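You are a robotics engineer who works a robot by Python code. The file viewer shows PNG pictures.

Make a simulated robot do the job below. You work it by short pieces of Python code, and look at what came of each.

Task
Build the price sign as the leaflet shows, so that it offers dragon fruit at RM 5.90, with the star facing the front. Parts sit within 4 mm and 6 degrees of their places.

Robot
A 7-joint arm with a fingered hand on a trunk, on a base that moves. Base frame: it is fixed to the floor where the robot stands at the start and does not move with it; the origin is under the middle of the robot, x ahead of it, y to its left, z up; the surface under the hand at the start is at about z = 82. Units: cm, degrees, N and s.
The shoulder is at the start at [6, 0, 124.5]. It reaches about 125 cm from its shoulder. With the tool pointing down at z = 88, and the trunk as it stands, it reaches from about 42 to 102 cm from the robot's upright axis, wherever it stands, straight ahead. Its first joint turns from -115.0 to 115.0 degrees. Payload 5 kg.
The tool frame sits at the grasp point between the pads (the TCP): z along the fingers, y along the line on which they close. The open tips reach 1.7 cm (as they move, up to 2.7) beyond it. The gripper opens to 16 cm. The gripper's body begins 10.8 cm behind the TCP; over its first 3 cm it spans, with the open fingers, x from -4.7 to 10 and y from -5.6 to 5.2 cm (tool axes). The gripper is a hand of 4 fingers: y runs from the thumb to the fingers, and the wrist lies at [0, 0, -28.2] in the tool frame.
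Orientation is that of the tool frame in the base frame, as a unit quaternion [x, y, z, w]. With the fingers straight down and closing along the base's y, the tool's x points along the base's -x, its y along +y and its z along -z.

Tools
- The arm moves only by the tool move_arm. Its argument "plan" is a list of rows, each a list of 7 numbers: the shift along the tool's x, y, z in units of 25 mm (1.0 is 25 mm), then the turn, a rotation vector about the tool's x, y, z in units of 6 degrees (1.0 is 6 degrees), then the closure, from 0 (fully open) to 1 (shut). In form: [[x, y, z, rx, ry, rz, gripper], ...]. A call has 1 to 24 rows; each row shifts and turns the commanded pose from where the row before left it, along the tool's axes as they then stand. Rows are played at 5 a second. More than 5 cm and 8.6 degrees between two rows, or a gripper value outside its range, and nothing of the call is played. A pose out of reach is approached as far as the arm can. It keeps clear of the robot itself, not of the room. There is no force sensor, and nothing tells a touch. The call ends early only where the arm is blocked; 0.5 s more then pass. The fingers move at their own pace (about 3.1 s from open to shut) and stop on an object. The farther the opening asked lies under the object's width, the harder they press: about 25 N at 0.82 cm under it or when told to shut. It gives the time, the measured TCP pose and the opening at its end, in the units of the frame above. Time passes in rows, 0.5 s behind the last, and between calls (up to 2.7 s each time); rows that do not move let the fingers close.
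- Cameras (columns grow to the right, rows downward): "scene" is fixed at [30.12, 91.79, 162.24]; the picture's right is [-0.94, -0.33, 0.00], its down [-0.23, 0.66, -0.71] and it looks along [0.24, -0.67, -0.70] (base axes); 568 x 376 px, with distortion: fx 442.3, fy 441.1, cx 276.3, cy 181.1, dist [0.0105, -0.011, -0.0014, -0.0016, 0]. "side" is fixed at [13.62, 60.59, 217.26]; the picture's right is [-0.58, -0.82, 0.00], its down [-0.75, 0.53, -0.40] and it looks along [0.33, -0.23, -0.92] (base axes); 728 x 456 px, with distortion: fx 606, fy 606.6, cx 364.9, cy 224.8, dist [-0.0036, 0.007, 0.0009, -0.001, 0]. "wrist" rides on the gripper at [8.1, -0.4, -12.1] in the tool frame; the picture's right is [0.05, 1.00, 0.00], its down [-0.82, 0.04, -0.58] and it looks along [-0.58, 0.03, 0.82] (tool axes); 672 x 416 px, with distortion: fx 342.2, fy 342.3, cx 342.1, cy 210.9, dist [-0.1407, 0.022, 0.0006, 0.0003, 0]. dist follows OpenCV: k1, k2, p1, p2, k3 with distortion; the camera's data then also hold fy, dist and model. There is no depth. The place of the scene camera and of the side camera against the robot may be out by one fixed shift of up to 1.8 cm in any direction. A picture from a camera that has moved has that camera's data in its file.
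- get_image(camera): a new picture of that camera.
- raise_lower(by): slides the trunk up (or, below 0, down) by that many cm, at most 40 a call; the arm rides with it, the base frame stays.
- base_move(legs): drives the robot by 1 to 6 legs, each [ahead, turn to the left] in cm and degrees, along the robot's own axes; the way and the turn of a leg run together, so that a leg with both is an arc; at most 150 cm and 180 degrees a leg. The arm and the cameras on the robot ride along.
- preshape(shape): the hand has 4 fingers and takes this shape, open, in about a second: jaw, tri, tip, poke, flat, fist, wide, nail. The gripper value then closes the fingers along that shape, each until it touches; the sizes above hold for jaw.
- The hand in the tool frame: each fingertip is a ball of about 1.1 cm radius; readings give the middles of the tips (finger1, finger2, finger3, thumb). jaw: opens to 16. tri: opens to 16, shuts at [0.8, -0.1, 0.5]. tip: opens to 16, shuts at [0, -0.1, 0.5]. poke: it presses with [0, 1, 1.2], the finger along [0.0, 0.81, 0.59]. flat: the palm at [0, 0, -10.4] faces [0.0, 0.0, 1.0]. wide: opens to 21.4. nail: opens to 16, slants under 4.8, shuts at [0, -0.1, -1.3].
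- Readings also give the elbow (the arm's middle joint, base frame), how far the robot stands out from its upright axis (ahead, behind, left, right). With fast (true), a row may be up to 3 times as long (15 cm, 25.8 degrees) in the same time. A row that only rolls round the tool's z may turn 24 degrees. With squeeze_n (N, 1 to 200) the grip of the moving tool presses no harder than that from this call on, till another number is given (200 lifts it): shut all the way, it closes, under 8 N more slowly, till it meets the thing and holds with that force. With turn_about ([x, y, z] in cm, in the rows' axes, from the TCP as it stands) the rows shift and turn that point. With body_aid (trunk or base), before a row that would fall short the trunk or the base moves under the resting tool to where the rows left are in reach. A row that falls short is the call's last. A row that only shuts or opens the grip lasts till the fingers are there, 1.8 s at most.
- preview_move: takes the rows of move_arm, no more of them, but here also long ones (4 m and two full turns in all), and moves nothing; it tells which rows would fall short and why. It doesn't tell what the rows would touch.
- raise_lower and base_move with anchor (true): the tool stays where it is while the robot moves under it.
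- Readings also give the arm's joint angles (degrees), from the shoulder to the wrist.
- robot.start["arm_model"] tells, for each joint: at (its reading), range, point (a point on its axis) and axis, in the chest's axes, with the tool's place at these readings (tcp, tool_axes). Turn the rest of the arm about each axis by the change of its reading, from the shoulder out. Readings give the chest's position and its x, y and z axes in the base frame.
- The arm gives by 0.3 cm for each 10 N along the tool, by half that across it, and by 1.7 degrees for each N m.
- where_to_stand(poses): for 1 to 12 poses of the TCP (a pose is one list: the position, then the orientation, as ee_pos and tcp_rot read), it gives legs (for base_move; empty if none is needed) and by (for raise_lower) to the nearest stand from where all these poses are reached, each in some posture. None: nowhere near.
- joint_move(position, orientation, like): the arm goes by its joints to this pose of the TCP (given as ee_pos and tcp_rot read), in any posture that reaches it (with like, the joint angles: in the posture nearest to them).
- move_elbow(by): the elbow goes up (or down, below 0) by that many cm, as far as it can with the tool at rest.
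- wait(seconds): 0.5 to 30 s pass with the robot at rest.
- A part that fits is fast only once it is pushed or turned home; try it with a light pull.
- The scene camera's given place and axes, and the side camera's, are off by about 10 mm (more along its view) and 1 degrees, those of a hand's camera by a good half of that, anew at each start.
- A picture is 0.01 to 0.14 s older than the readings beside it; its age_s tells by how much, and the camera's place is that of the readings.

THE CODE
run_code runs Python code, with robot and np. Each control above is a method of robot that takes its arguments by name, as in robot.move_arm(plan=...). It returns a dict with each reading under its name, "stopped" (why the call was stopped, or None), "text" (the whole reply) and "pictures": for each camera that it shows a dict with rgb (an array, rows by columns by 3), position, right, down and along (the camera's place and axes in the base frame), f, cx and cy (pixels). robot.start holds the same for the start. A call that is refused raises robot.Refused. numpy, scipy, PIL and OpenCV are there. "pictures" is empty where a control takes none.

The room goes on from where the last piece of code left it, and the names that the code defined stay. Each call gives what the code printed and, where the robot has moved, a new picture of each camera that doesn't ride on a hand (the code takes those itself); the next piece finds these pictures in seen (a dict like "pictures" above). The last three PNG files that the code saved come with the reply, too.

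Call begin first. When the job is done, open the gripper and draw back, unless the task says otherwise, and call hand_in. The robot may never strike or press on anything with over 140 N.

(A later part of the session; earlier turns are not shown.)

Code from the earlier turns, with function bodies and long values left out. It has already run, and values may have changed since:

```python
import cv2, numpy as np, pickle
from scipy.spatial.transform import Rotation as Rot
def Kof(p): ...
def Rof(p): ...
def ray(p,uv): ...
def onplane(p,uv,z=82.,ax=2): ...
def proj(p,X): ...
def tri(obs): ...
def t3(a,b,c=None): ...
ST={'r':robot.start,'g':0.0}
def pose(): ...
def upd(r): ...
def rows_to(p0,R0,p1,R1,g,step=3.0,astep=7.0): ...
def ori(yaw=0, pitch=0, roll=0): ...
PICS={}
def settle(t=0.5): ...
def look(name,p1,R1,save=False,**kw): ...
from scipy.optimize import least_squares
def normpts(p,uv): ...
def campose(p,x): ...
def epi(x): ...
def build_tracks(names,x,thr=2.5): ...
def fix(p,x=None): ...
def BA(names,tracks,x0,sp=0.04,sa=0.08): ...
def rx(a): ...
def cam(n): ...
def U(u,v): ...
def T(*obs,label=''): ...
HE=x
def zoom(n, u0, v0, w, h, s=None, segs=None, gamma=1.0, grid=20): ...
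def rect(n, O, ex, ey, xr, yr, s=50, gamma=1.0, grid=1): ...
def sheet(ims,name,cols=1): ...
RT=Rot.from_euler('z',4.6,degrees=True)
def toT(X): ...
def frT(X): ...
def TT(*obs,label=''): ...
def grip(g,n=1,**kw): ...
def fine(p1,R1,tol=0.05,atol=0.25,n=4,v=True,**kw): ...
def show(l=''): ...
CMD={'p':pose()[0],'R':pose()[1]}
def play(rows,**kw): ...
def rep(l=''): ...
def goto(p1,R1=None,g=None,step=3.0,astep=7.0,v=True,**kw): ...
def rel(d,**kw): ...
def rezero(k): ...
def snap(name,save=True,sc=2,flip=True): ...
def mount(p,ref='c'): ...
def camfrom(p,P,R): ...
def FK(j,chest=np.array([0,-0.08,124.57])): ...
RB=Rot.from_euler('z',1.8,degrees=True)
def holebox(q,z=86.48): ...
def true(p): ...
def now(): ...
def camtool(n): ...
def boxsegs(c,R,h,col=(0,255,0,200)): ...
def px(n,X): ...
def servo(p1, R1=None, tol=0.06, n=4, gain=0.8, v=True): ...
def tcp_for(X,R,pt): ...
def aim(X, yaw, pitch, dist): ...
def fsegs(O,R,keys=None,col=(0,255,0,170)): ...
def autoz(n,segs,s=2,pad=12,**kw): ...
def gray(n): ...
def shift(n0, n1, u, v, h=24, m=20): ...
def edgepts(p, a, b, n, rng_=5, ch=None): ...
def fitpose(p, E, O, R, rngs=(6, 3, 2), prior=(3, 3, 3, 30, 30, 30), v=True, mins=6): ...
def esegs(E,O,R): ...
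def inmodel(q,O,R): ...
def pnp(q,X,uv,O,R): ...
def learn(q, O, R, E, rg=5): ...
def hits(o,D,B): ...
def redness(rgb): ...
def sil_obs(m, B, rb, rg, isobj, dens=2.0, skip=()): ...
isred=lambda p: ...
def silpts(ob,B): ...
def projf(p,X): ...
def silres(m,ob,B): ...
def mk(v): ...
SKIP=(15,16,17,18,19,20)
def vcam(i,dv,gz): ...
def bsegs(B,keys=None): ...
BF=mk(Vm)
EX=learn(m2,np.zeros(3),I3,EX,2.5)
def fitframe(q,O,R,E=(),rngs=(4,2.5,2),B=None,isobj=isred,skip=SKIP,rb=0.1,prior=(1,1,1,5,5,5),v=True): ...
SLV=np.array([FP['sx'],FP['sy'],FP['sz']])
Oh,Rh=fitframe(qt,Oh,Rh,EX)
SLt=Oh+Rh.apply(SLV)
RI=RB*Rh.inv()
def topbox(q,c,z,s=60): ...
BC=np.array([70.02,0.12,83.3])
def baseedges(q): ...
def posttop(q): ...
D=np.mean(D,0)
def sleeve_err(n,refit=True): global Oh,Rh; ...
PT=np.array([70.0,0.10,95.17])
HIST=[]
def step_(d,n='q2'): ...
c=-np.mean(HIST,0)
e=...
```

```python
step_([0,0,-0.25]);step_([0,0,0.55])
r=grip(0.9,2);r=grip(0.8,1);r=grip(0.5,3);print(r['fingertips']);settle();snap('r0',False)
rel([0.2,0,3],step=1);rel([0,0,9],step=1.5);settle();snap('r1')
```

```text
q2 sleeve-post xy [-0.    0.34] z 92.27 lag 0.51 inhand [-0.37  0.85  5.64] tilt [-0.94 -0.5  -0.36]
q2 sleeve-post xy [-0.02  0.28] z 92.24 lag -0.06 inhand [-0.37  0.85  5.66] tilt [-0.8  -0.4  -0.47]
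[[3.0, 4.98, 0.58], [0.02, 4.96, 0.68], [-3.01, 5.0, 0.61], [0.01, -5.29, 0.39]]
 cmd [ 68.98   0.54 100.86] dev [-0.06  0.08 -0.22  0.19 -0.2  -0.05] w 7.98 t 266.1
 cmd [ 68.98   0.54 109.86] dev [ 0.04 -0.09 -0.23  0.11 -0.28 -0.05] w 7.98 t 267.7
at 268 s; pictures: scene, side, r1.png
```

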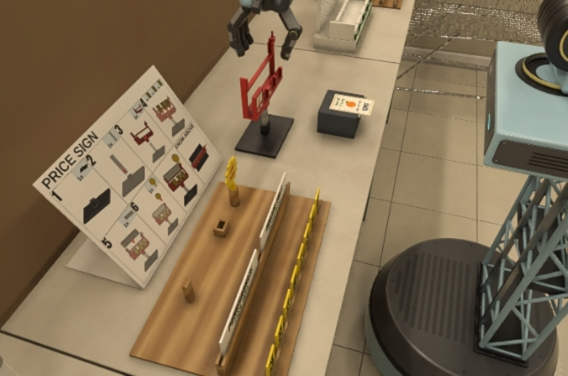

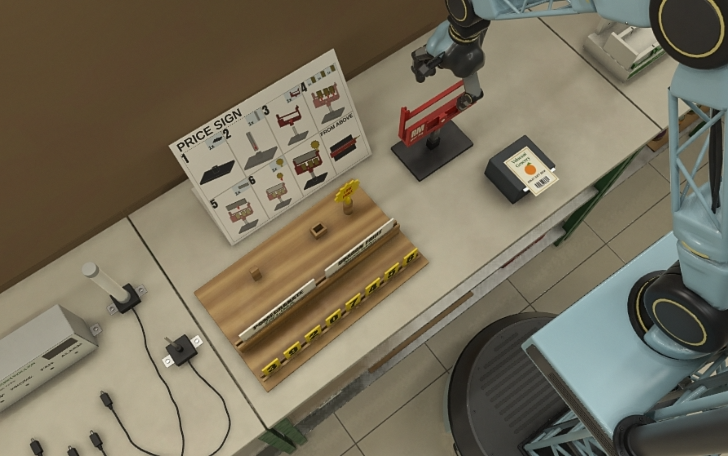

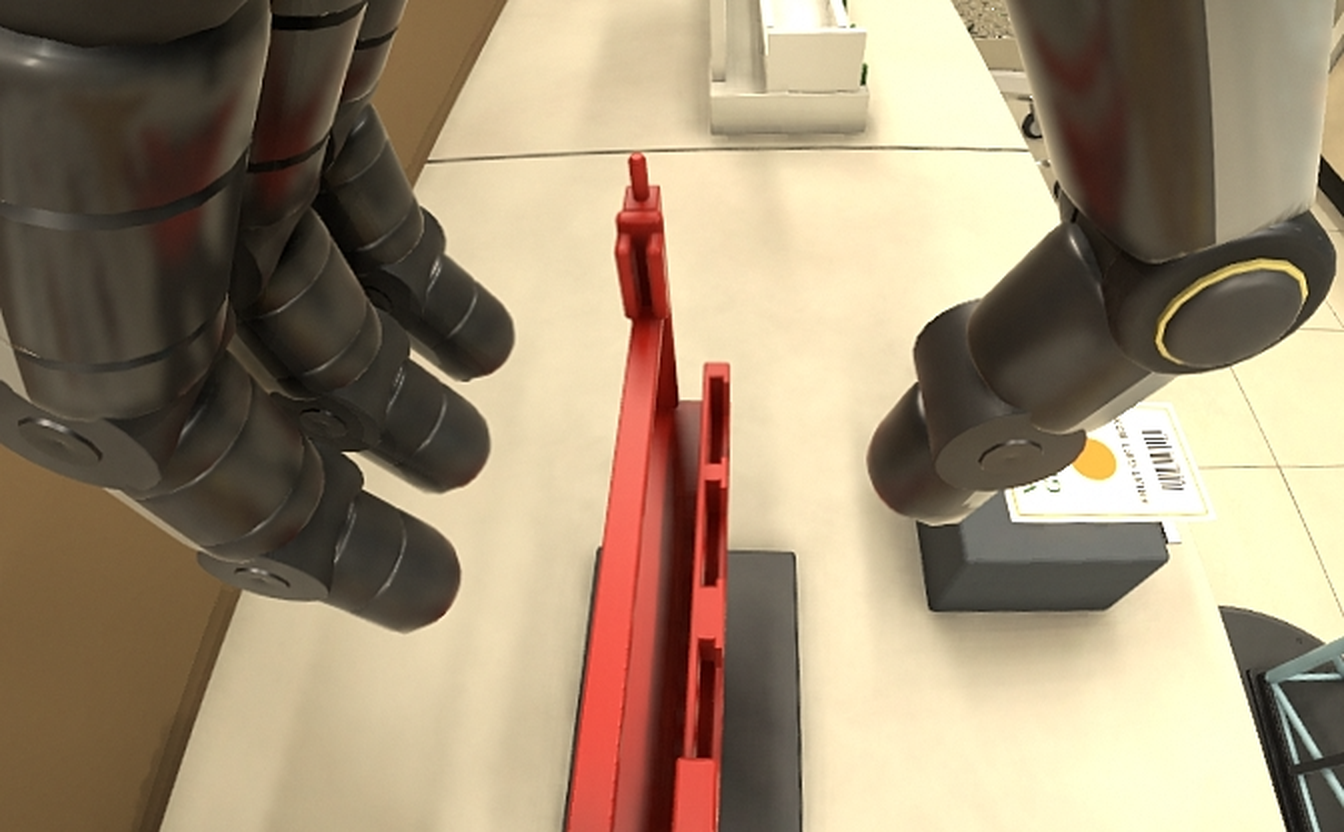

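```python
def fitmulti(ns,O,R,rngs=(7,4,2.5,2),B=None,isobj=isred,skip=SKIP,rb=.1,sp=.055,prior=(1,1,1,5,5,5)):
    B=BF if B is None else B;z=np.zeros(6+6*len(ns))
    def mz(z,i):return inmodel(fix(PICS[ns[i]],HE+z[6+6*i:12+6*i]),O+R.apply(z[:3]),R*Rot.from_rotvec(np.radians(z[3:6])))
    for rg in rngs:
        OBs=[sil_obs(mz(z,i),B,rb,rg,isobj,skip=skip) for i in range(len(ns))]
        res=lambda z:np.concatenate([silres(mz(z,i),OBs[i],B) for i in range(len(ns)) if OBs[i]])
        def f(z):
            r=res(z)/.6;return np.r_[r/(1+r**2)**.3,z[:6]/np.array(prior),(z[6:].reshape(-1,6)/np.array([sp]*3+[.08]*3)).ravel()]
        z=least_squares(f,z,max_nfev=15).x
    for i,n in enumerate(ns):PICS[n]['dv']=z[6+6*i:12+6*i]
    O1,R1=O+R.apply(z[:3]),R*Rot.from_rotvec(np.radians(z[3:6]))
    print('pose',O1,'rot vs base',np.degrees((RB.inv()*R1).as_rotvec()),'n',[len(o['bi']) if o else 0 for o in OBs],'mad',np.median(abs(res(z))).round(2));return O1,R1
goto([66,0,115],ori(1.8,0,60),g=0,v=False)
look('s1',[67,-1,113],ori(1.8,-25,0),True)
look('s2',[56,0,108],ori(1.8,22,0),True)
OS,RS=fitmulti(['r1','s1','s2'],np.array([70.0,0.2,95.3]),RB)
ms1=inmodel(cam('s1'),OS,RS);ms2=inmodel(cam('s2'),OS,RS)
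sheet([rect(ms1,[0,0,3.55],[0,-1,0],[1,0,0],(-6.5,11),(-2.5,0),80,grid=.5,gamma=.8),rect(inmodel(cam('r1'),OS,RS),[0,0,3.55],[0,-1,0],[1,0,0],(-6.5,11),(-2.5,0),80,grid=.5,gamma=.8),rect(ms2,[-1.85,0,0],[0,-1,0],[0,0,1],(-6.5,11),(-0.5,4.5),80,grid=.5,gamma=.8)],'z1')
```

```text
s1 [ 66.94  -0.79 112.94] [10.1, 37.2, 14.2, 89.5, -7.9, 79.5, -85.4]
s2 [ 56.06   0.23 107.71] [10.5, 11.6, 11.0, 140.4, -13.1, 6.5, -79.1]
pose [69.91  0.1  95.29] rot vs base [-0.38  0.16 -0.35] n [255, 201, 324] mad 0.2
at 275 s; pictures: scene, side, s1.png, s2.png, z1.png
```

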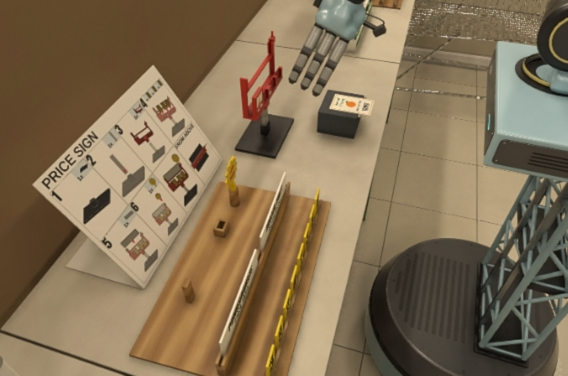

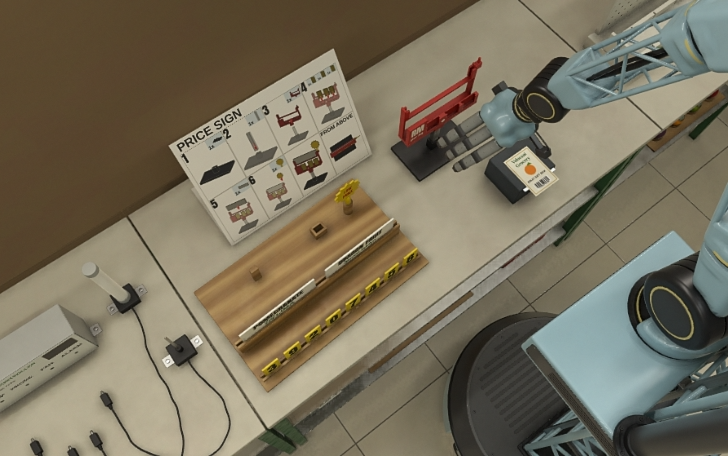

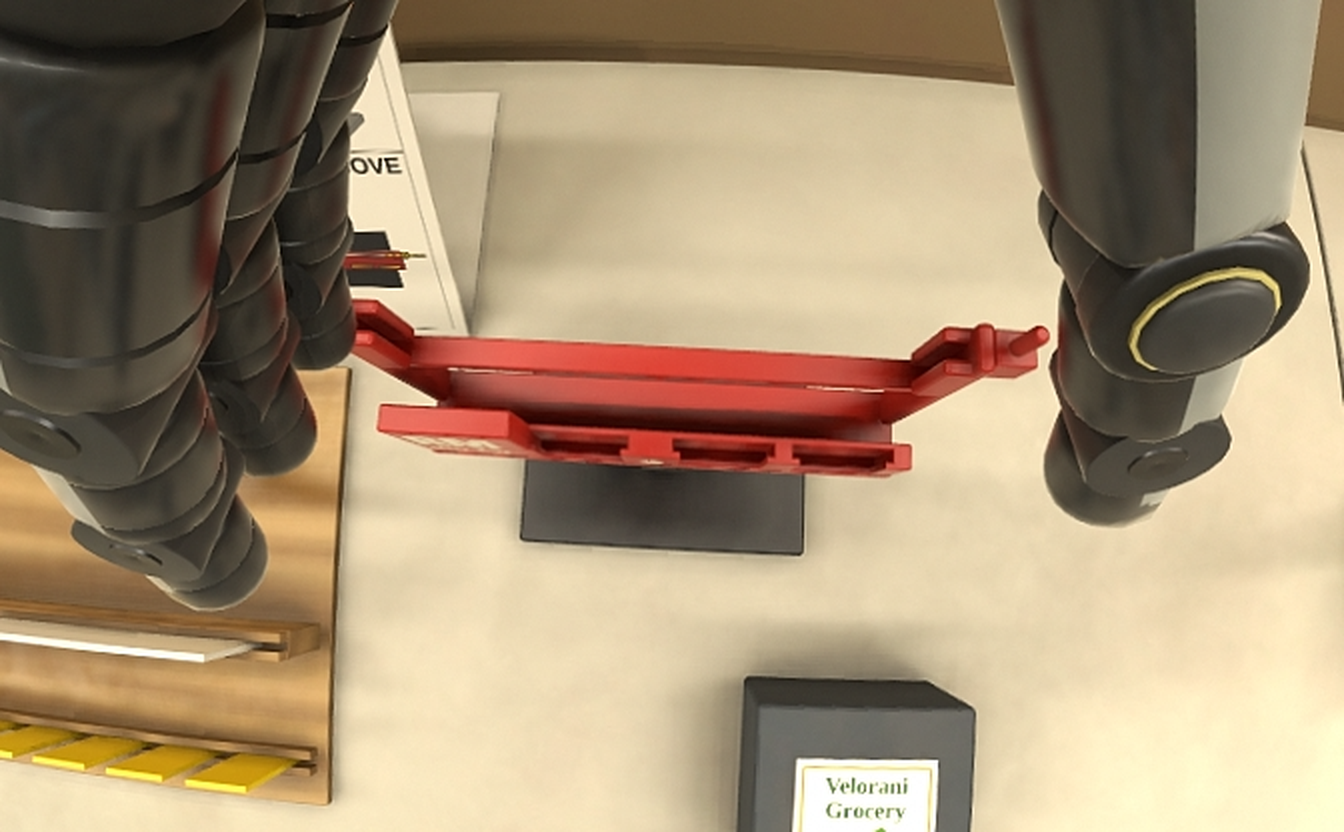

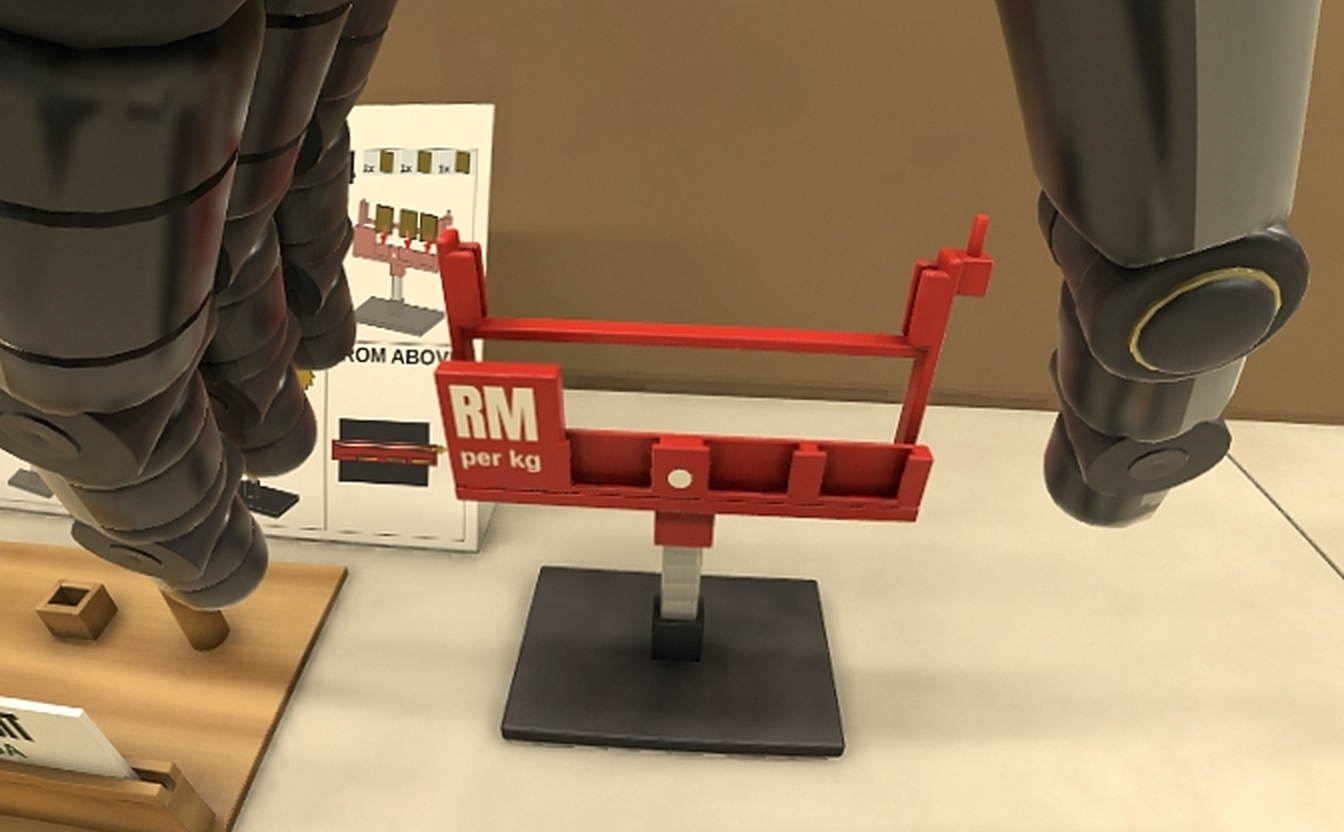

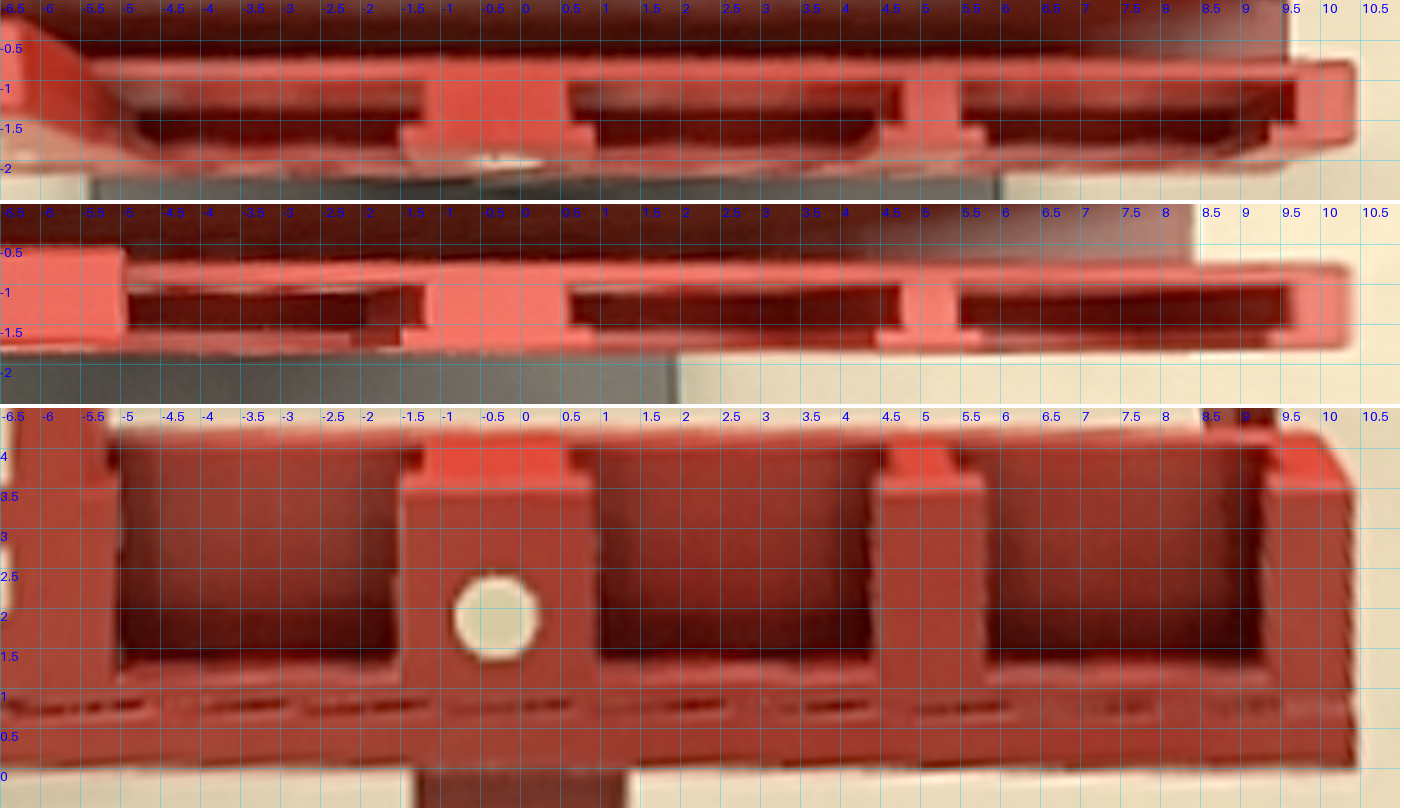

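```python
goto([54,10,112],ori(4.6,5,30),v=False)
goto([50,28,106],ori(4.6,5.5,90),v=False)
r=upd(robot.preshape(shape='tip'));ST['g']=0
r=grip(0.9,3);print(r['fingertips'])
for g,sq in ((0.995,200),(1.0,5),(1.0,10),(1.0,20)):
    r=grip(0.9,2)
    r=grip(g,2,squeeze_n=sq);print(g,sq,r['fingertips'],r['grip_width'])
    r=settle(3);print('   ',r['fingertips'],r['grip_width'])
r=grip(0.88,2);print(r['fingertips'],r['joint angles'])
```

```text
[[3.06, 12.25, -1.26], [0.02, 1.77, 0.6], [-3.03, 12.5, -1.58], [-0.03, -2.03, 0.36]]
0.995 200 [[2.97, 11.42, -0.68], [0.02, 0.69, 0.51], [-2.94, 11.49, -0.77], [-0.06, -0.88, 0.3]] 0.0
    [[2.97, 9.51, 0.54], [0.02, 0.69, 0.51], [-3.03, 9.4, 0.55], [-0.06, -0.88, 0.3]] 0.0
1.0 5 [[2.95, 11.38, -0.55], [-0.01, 0.79, 0.58], [-3.05, 11.32, -0.51], [-0.05, -1.05, 0.4]] 0.02
    [[2.97, 9.97, 0.14], [-0.01, 0.79, 0.58], [-3.01, 10.7, -0.07], [-0.05, -1.05, 0.4]] 0.02
1.0 10 [[2.99, 10.75, -0.18], [0.05, 0.74, 0.63], [-2.98, 11.59, -0.81], [0.0, -0.96, 0.45]] 0.0
    [[3.02, 9.51, 0.51], [0.05, 0.74, 0.63], [-2.98, 9.49, 0.37], [0.0, -0.96, 0.45]] 0.0
1.0 20 [[3.02, 11.48, -0.66], [-0.02, 0.81, 0.58], [-2.94, 11.42, -0.66], [-0.06, -0.89, 0.36]] 0.0
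    [[3.02, 9.43, 0.53], [-0.02, 0.81, 0.58], [-3.0, 9.55, 0.36], [-0.06, -0.89, 0.36]] 0.0
[[3.01, 12.43, -1.37], [0.02, 1.98, 0.57], [-3.01, 12.64, -1.46], [0.03, -2.18, 0.46]] [-35.6, 19.5, -1.9, 126.9, -4.7, 28.7, 33.1]
at 307 s; pictures: scene, side
```

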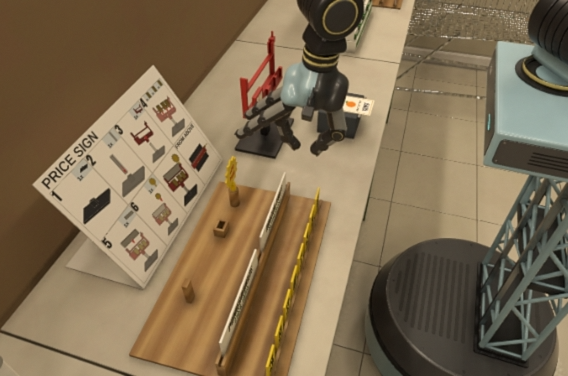

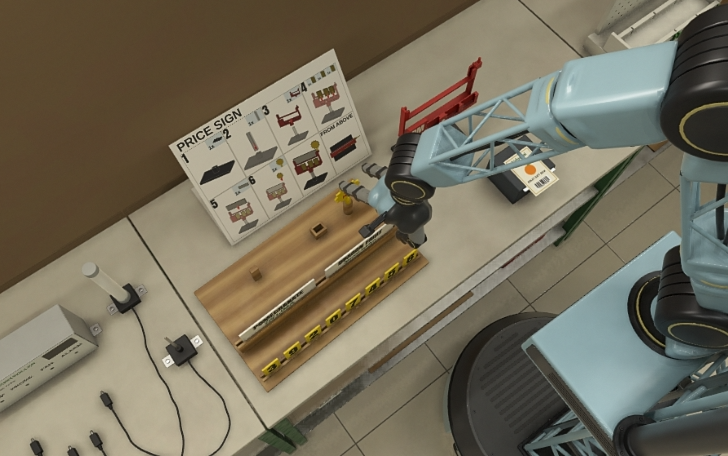

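```python
DG={'5':frT([-19.345,-22.895,88.98]),'9':frT([-19.29,5.105,88.94]),'0':frT([-19.325,-6.11,88.96])}
RP=ori(4.6,5.5,90);PINCH=np.array([0,-0.1,0.47])
def dsegs(top,R=RT): return boxsegs(top-R.apply([0,0,3]),R,np.array([.2,2.0,3]))
def over_digit(k,dy=0):
    t=tcp_for(DG[k]+RT.apply([0,dy,-0.62]),RP,PINCH)
    goto(t+[0,0,12],RP,g=0.86,v=False);goto(t+[0,0,3],RP,step=1.5,v=False);settle();snap('t1',False)
    goto(t+[0.08,0,0.12],RP,step=.7,v=False);settle();snap('t2');print('aim',t,'true',true(PICS['t2'])[0],pose()[0],ST['r']['fingertips'])
    sheet([zoom(n,600,330,160,280,3.5,segs=dsegs(DG[k]),gamma=.9) for n in('t1','t2')],'z1',2);return t
t=over_digit('5')
```

```text
aim [47.61 29.63 88.84] true [47.56 29.89 88.94] [47.57 29.81 88.94] [[2.98, 12.52, -1.43], [0.04, 2.18, 0.75], [-3.01, 12.64, -1.46], [0.04, -2.39, 0.44]]
at 312 s; pictures: scene, side, t2.png, z1.png
```

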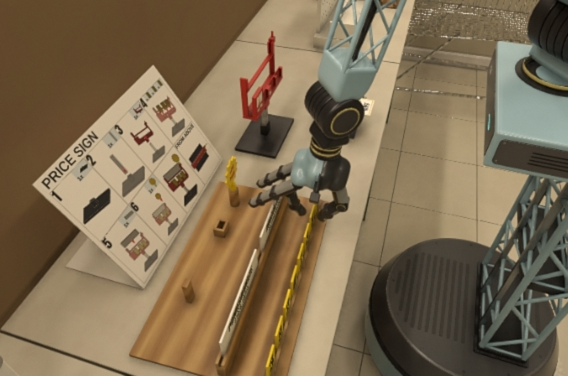

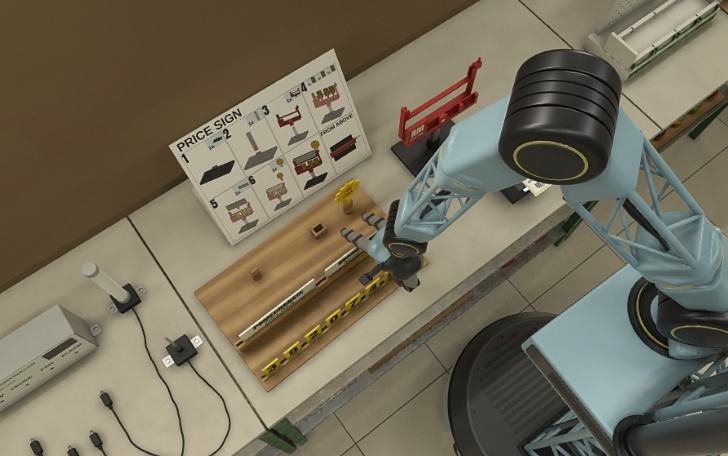

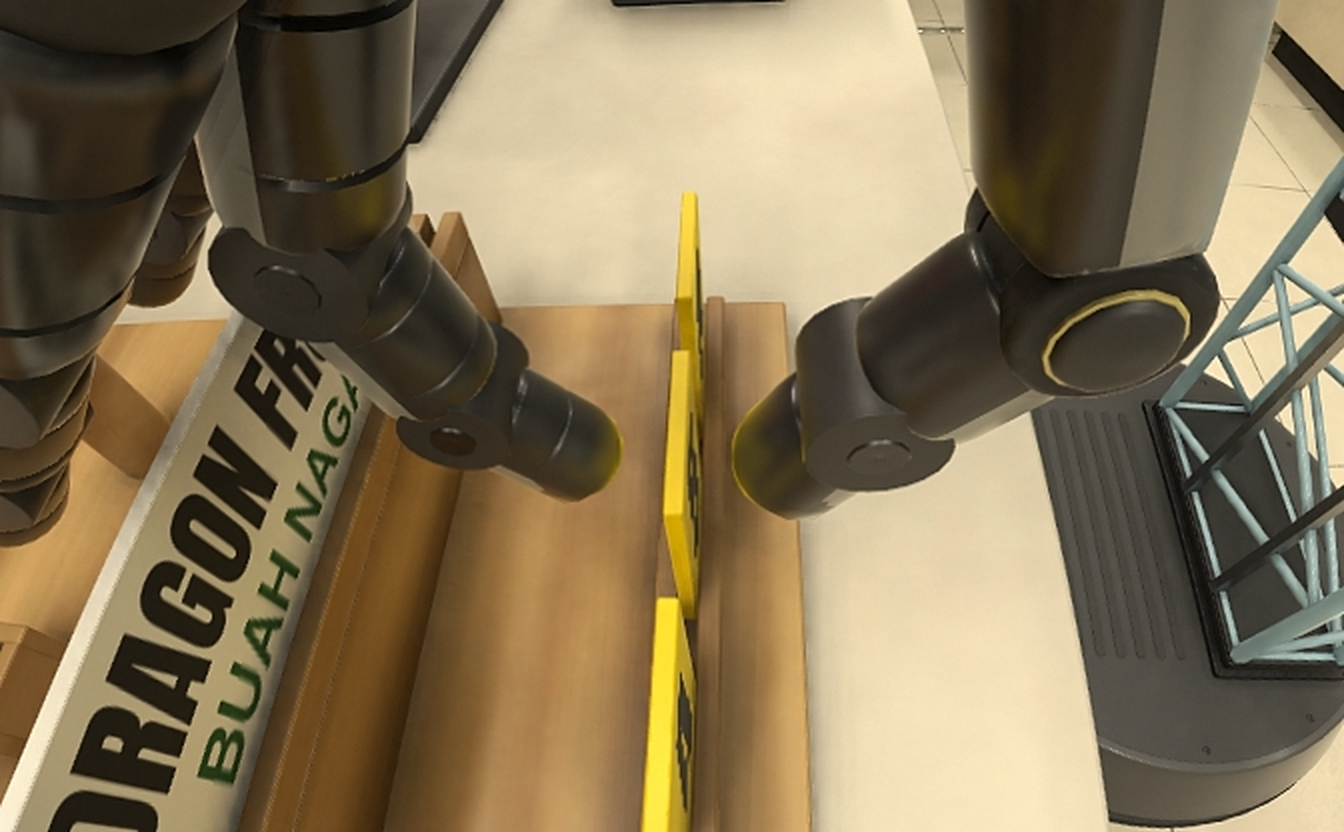

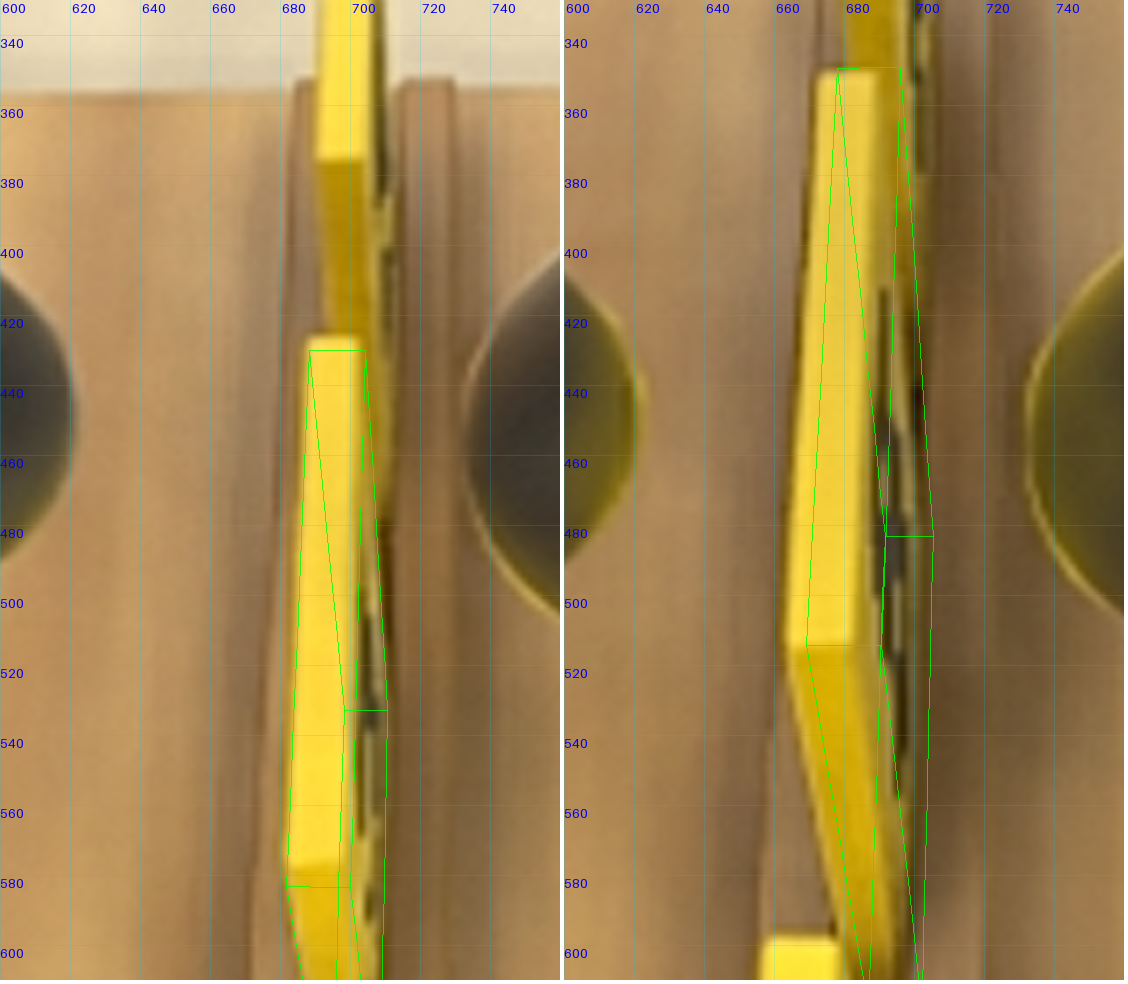

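```python
def pinch_lift(sq=14,h=9):
    grip(0.945,1);snap('t3',False)
    ST['g']=1.0;up=CMD['R'].inv().apply([0,0,1.])/2.5
    rows=[[0,0,0,0,0,0,1.0]]*2+[[*map(float,up*d),0,0,0,1.0] for d in (0.4,0.7,1.0,1.3,1.6,2,2)]
    r=play(rows,squeeze_n=sq);print(r['fingertips'],r['grip_width']);settle(1.0);print(ST['r']['fingertips'])
rel([0,-0.12,-0.1],v=False)
pinch_lift();snap('t4')
sheet([zoom(n,600,330,160,320,3,gamma=.9) for n in('t3','t4')],'z1',2)
```

```text
[[2.97, 9.49, 0.47], [0.01, 0.91, 0.68], [-3.04, 9.5, 0.45], [0.04, -1.18, 0.38]] 0.08
[[2.97, 9.49, 0.47], [0.01, 0.91, 0.68], [-3.04, 9.5, 0.45], [0.04, -1.18, 0.38]]
at 318 s; pictures: scene, side, t4.png, z1.png
```

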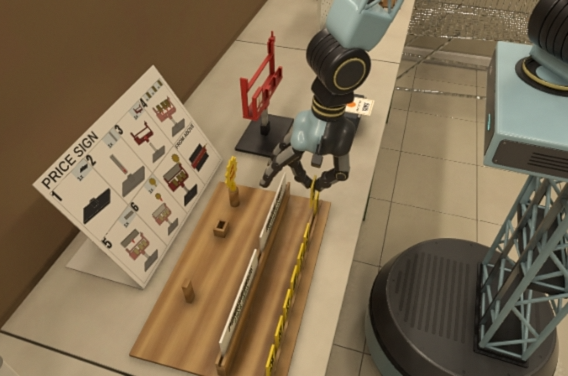

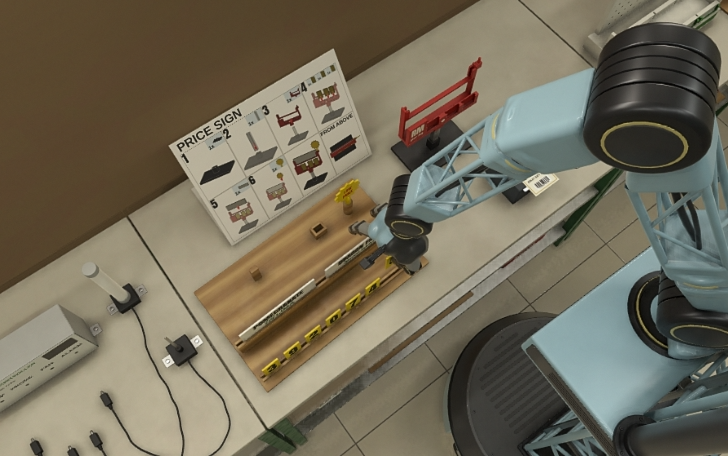

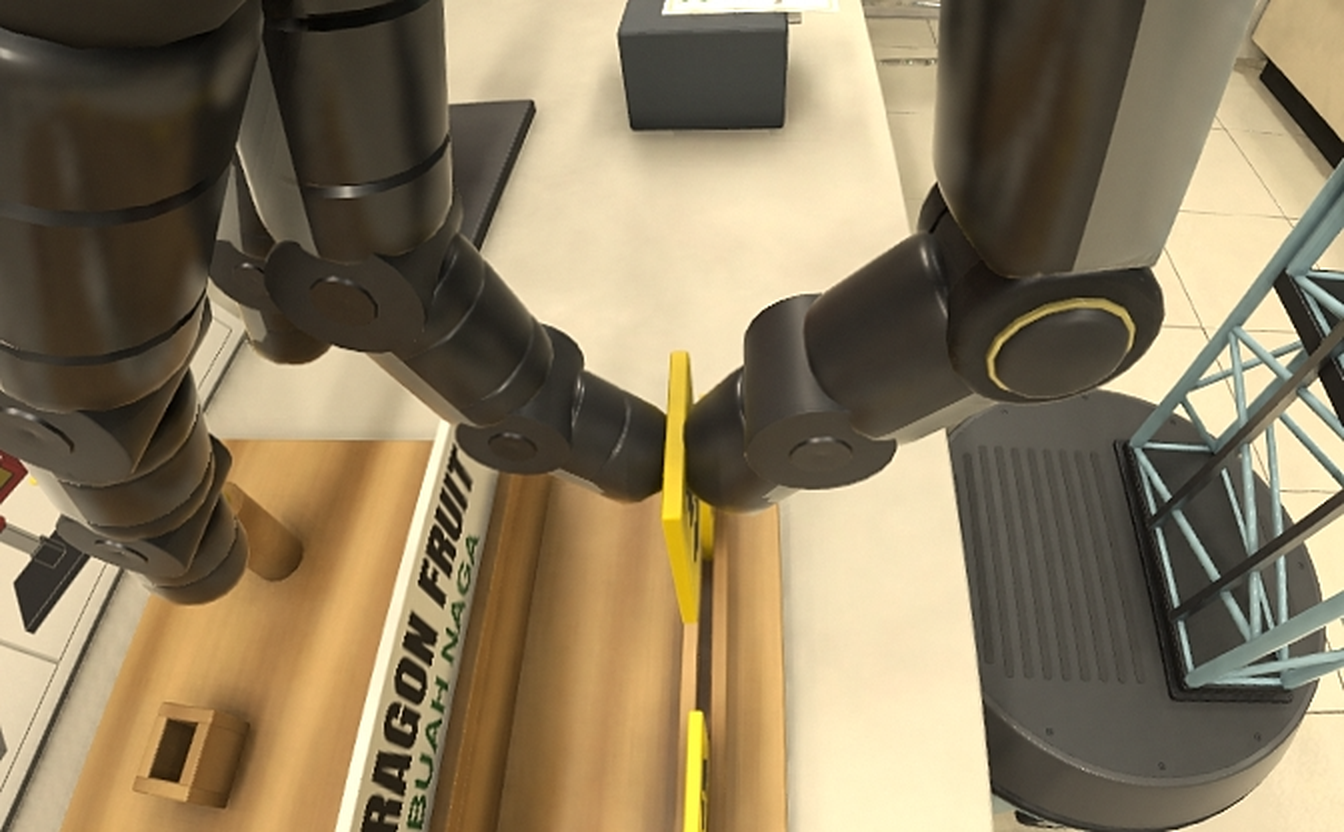

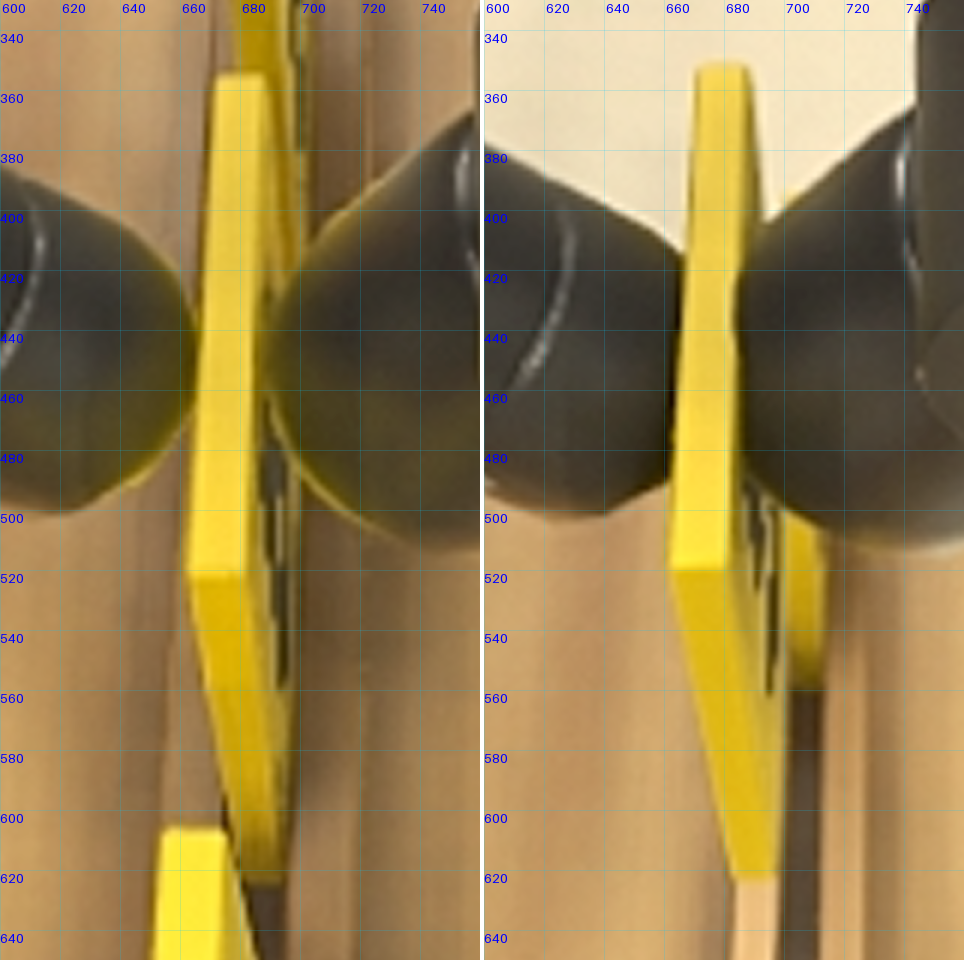

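```python
q=cam('t3');a=onplane(q,U(672,522),88.98);b=onplane(q,U(679.5,354.5),88.98);print('width',np.linalg.norm(a-b),toT(a),toT(b))
o,d=ray(q,U(688,624.5));dT=RT.inv().apply(d);oT=toT(o);X=oT+dT*(toT(a)[1]-oT[1])/dT[1];print('bottom',X,'height',88.98-X[2])
isyel=lambda p:(p[:,2]<0.52*p[:,1])&(p[:,1]>0.68*p[:,0])&(p[:,0]>110)
goto([CMD['p'][0],CMD['p'][1],102],v=False)
RI=RS*ori(0,5.5+5,90)
goto([56,16,106],RI,v=False);goto([62,3.5,111],RI,v=False);settle();snap('u1')
sheet([zoom(n,640,340,80,300,3.5,grid=10) for n in('t3','t4','u1')],'z1',3)
```

```text
width 3.9984660020428326 [-19.41 -20.93  88.98] [-19.39 -24.93  88.98]
bottom [-19.38 -20.93  82.91] height 6.071433240180596
at 322 s; pictures: scene, side, u1.png, z1.png
```

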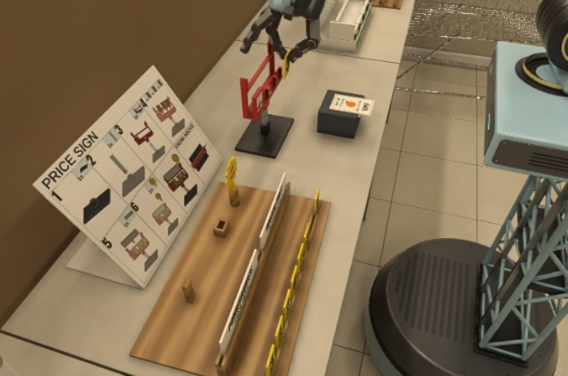

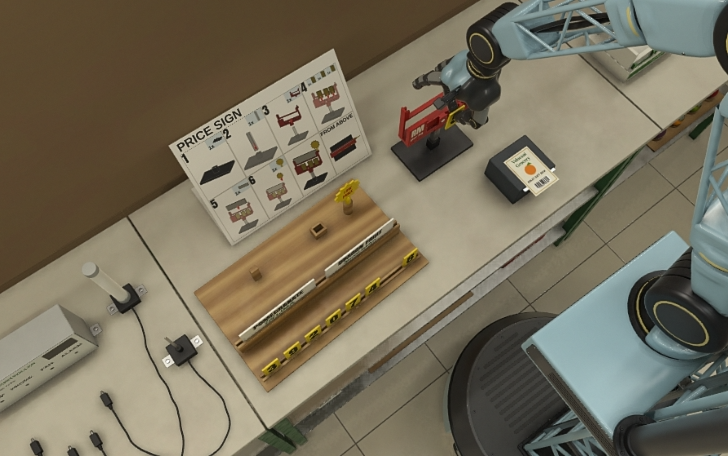

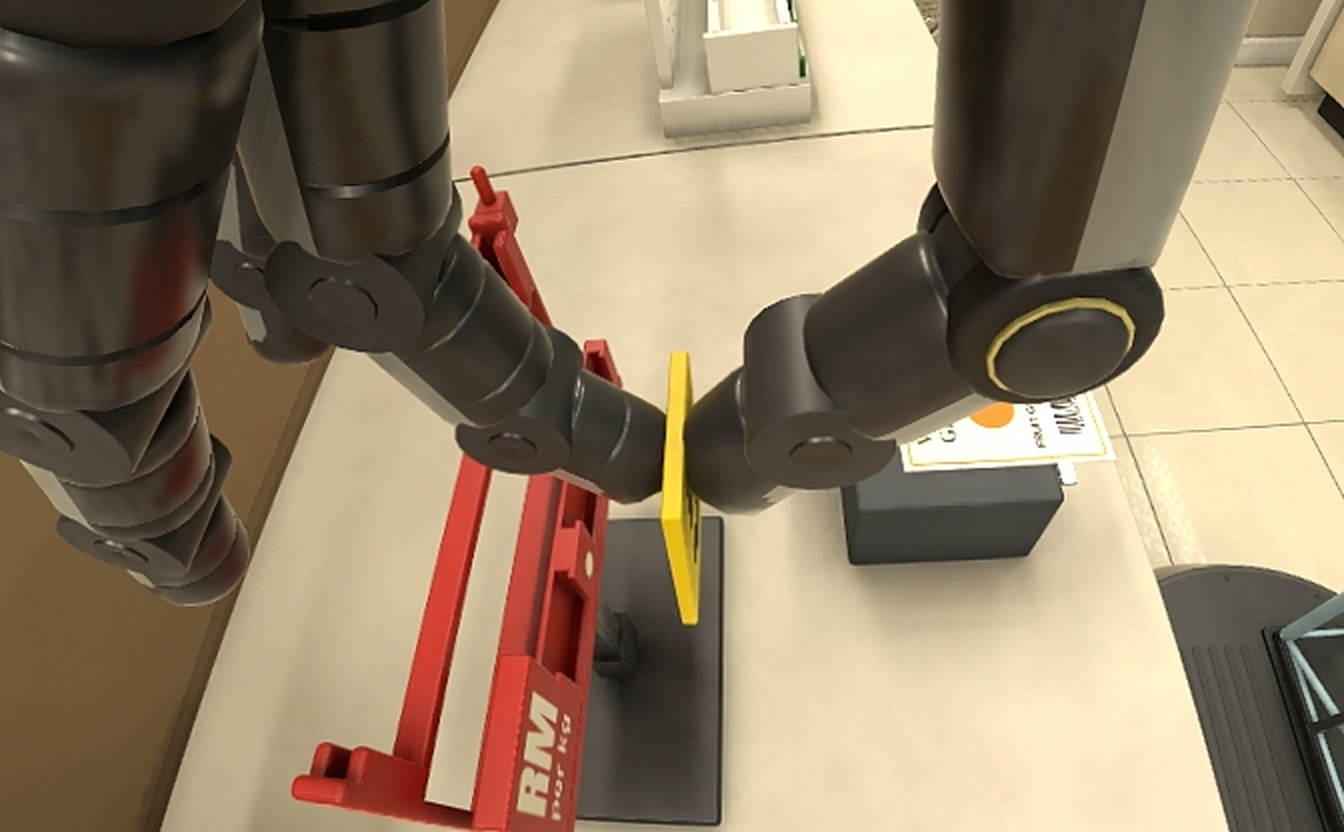

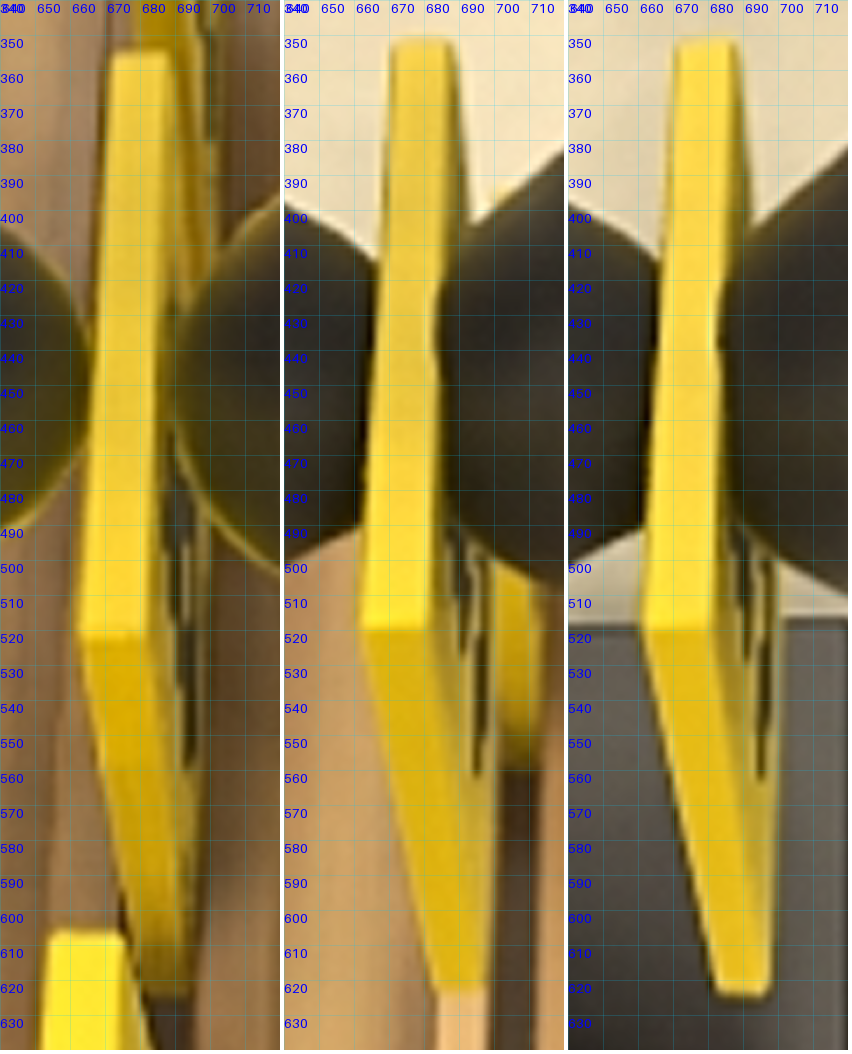

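```python
BD=np.array([((-.2,-2,0),(.2,2,6.0))]);ED=[((-.1,2,6),(.1,2,6),2),((-.1,-2,6),(.1,-2,6),2),((-.1,2,0),(.1,2,0),2)]*3
def digit_inhand(n,O=None,R=None,v=True):
    if O is None:
        R=RP.inv()*RT;O=PINCH+R.apply([0,-.1,-5.4])
        return fitframe(camtool(n),O,R,ED,rngs=(6,4,2.5,2),B=BD,isobj=isyel,skip=(),rb=.03,prior=(.3,.5,.12,1.5,3,3),v=v)
    return fitframe(camtool(n),O,R,ED,rngs=(3,2),B=BD,isobj=isyel,skip=(),rb=.03,prior=(.2,.2,.08,1,2,2),v=v)
for n in('t4','u1'):
    Od,Rd=digit_inhand(n);print(Od,np.degrees((RT.inv()*RP*Rd).as_rotvec()))
PK={'5':3.29,'9':-2.71,'0':-7.59};PX=-1.285;ZP=3.6
def frame_in_tool(n,v=False):
    P_,R_=true(PICS[n]);q=camtool(n)
    return fitframe(q,R_.inv().apply(OS-P_),R_.inv()*RS,(),rngs=(6,4,2.5,2),prior=(.15,.1,.1,.3,.3,.3),v=v)
def dig_err(n,k,refit=True,show=False):
    Of,Rf=frame_in_tool(n,show)
    O_,R_=digit_inhand(n,Od,Rd,False) if refit else (Od,Rd)
    b=Rf.inv().apply(Od-Of);e=b-[PX,PK[k],ZP];ft=Rf.inv().apply(np.array(ST['r']['fingertips'][1])-Of)
    print(n,'foot-pocket',e,'tilt',np.degrees((Rf.inv()*Rd).as_rotvec()),'slip',Rd.inv().apply(O_-Od),np.degrees((Rd.inv()*R_).as_rotvec()),'tip',ft,'lag',round(true(PICS[n])[0][2]-CMD['p'][2],2))
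    if show:
        S=[(Of+Rf.apply(a),Of+Rf.apply(b),c) for a,b,c in bsegs(BF,(2,3,4,5,6,8,13,1))]+[(Od+Rd.apply(a),Od+Rd.apply(b),(0,80,255,200)) for a,b,c in bsegs(BD,(0,))]
        sheet([zoom(camtool(n),500,0,300,832,1.3,segs=S,grid=0,gamma=.8),zoom(camtool(n),620,440,130,240,4.5,grid=10,gamma=.7)],'z1',2)
    return e
LEAN=5
def dig_pose(k,h,dy=0,dx=0,lean=None):
    R=RS*Rot.from_euler('y',-(LEAN if lean is None else lean),degrees=True)*Rd.inv()
    return tcp_for(OS+RS.apply([PX+dx,PK[k]+dy,ZP+h]),R,Od),R
t,R=dig_pose('5',5,-0.3);print(t);goto(t,R,step=1.5,v=False)
t,R=dig_pose('5',1.2,-0.3);goto(t,R,step=.8,v=False);settle();snap('u2');e=dig_err('u2','5',show=True)
```

```text
fit [ 0.13  0.04  0.08  0.11  0.44 -0.06] n 30 18 mad 0.14 sd [0.01 0.01 0.02 0.11 0.16 0.19]
[-0.06 -0.49  5.78] [ 0.11  0.44 -0.06]
fit [0.13 0.06 0.06 0.35 0.39 0.12] n 29 18 mad 0.1 sd [0.01 0.01 0.02 0.11 0.12 0.18]
[-0.04 -0.48  5.79] [0.35 0.39 0.12]
[ 67.97   3.22 109.66]
fit [-0.01  0.01 -0.01  0.13 -0.03 -0.11] n 219 0 mad 0.24 sd [0.01 0.02 0.02 0.09 0.06 0.03]
u2 foot-pocket [-0.18 -0.35  1.22] tilt [-0.28 -5.21 -0.34] slip [-0.01 -0.07 -0.03] [-0.43  0.05 -0.44] tip [-1.08  3.04 10.11] lag 0.01
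at 326 s; pictures: scene, side, u2.png, z1.png
```

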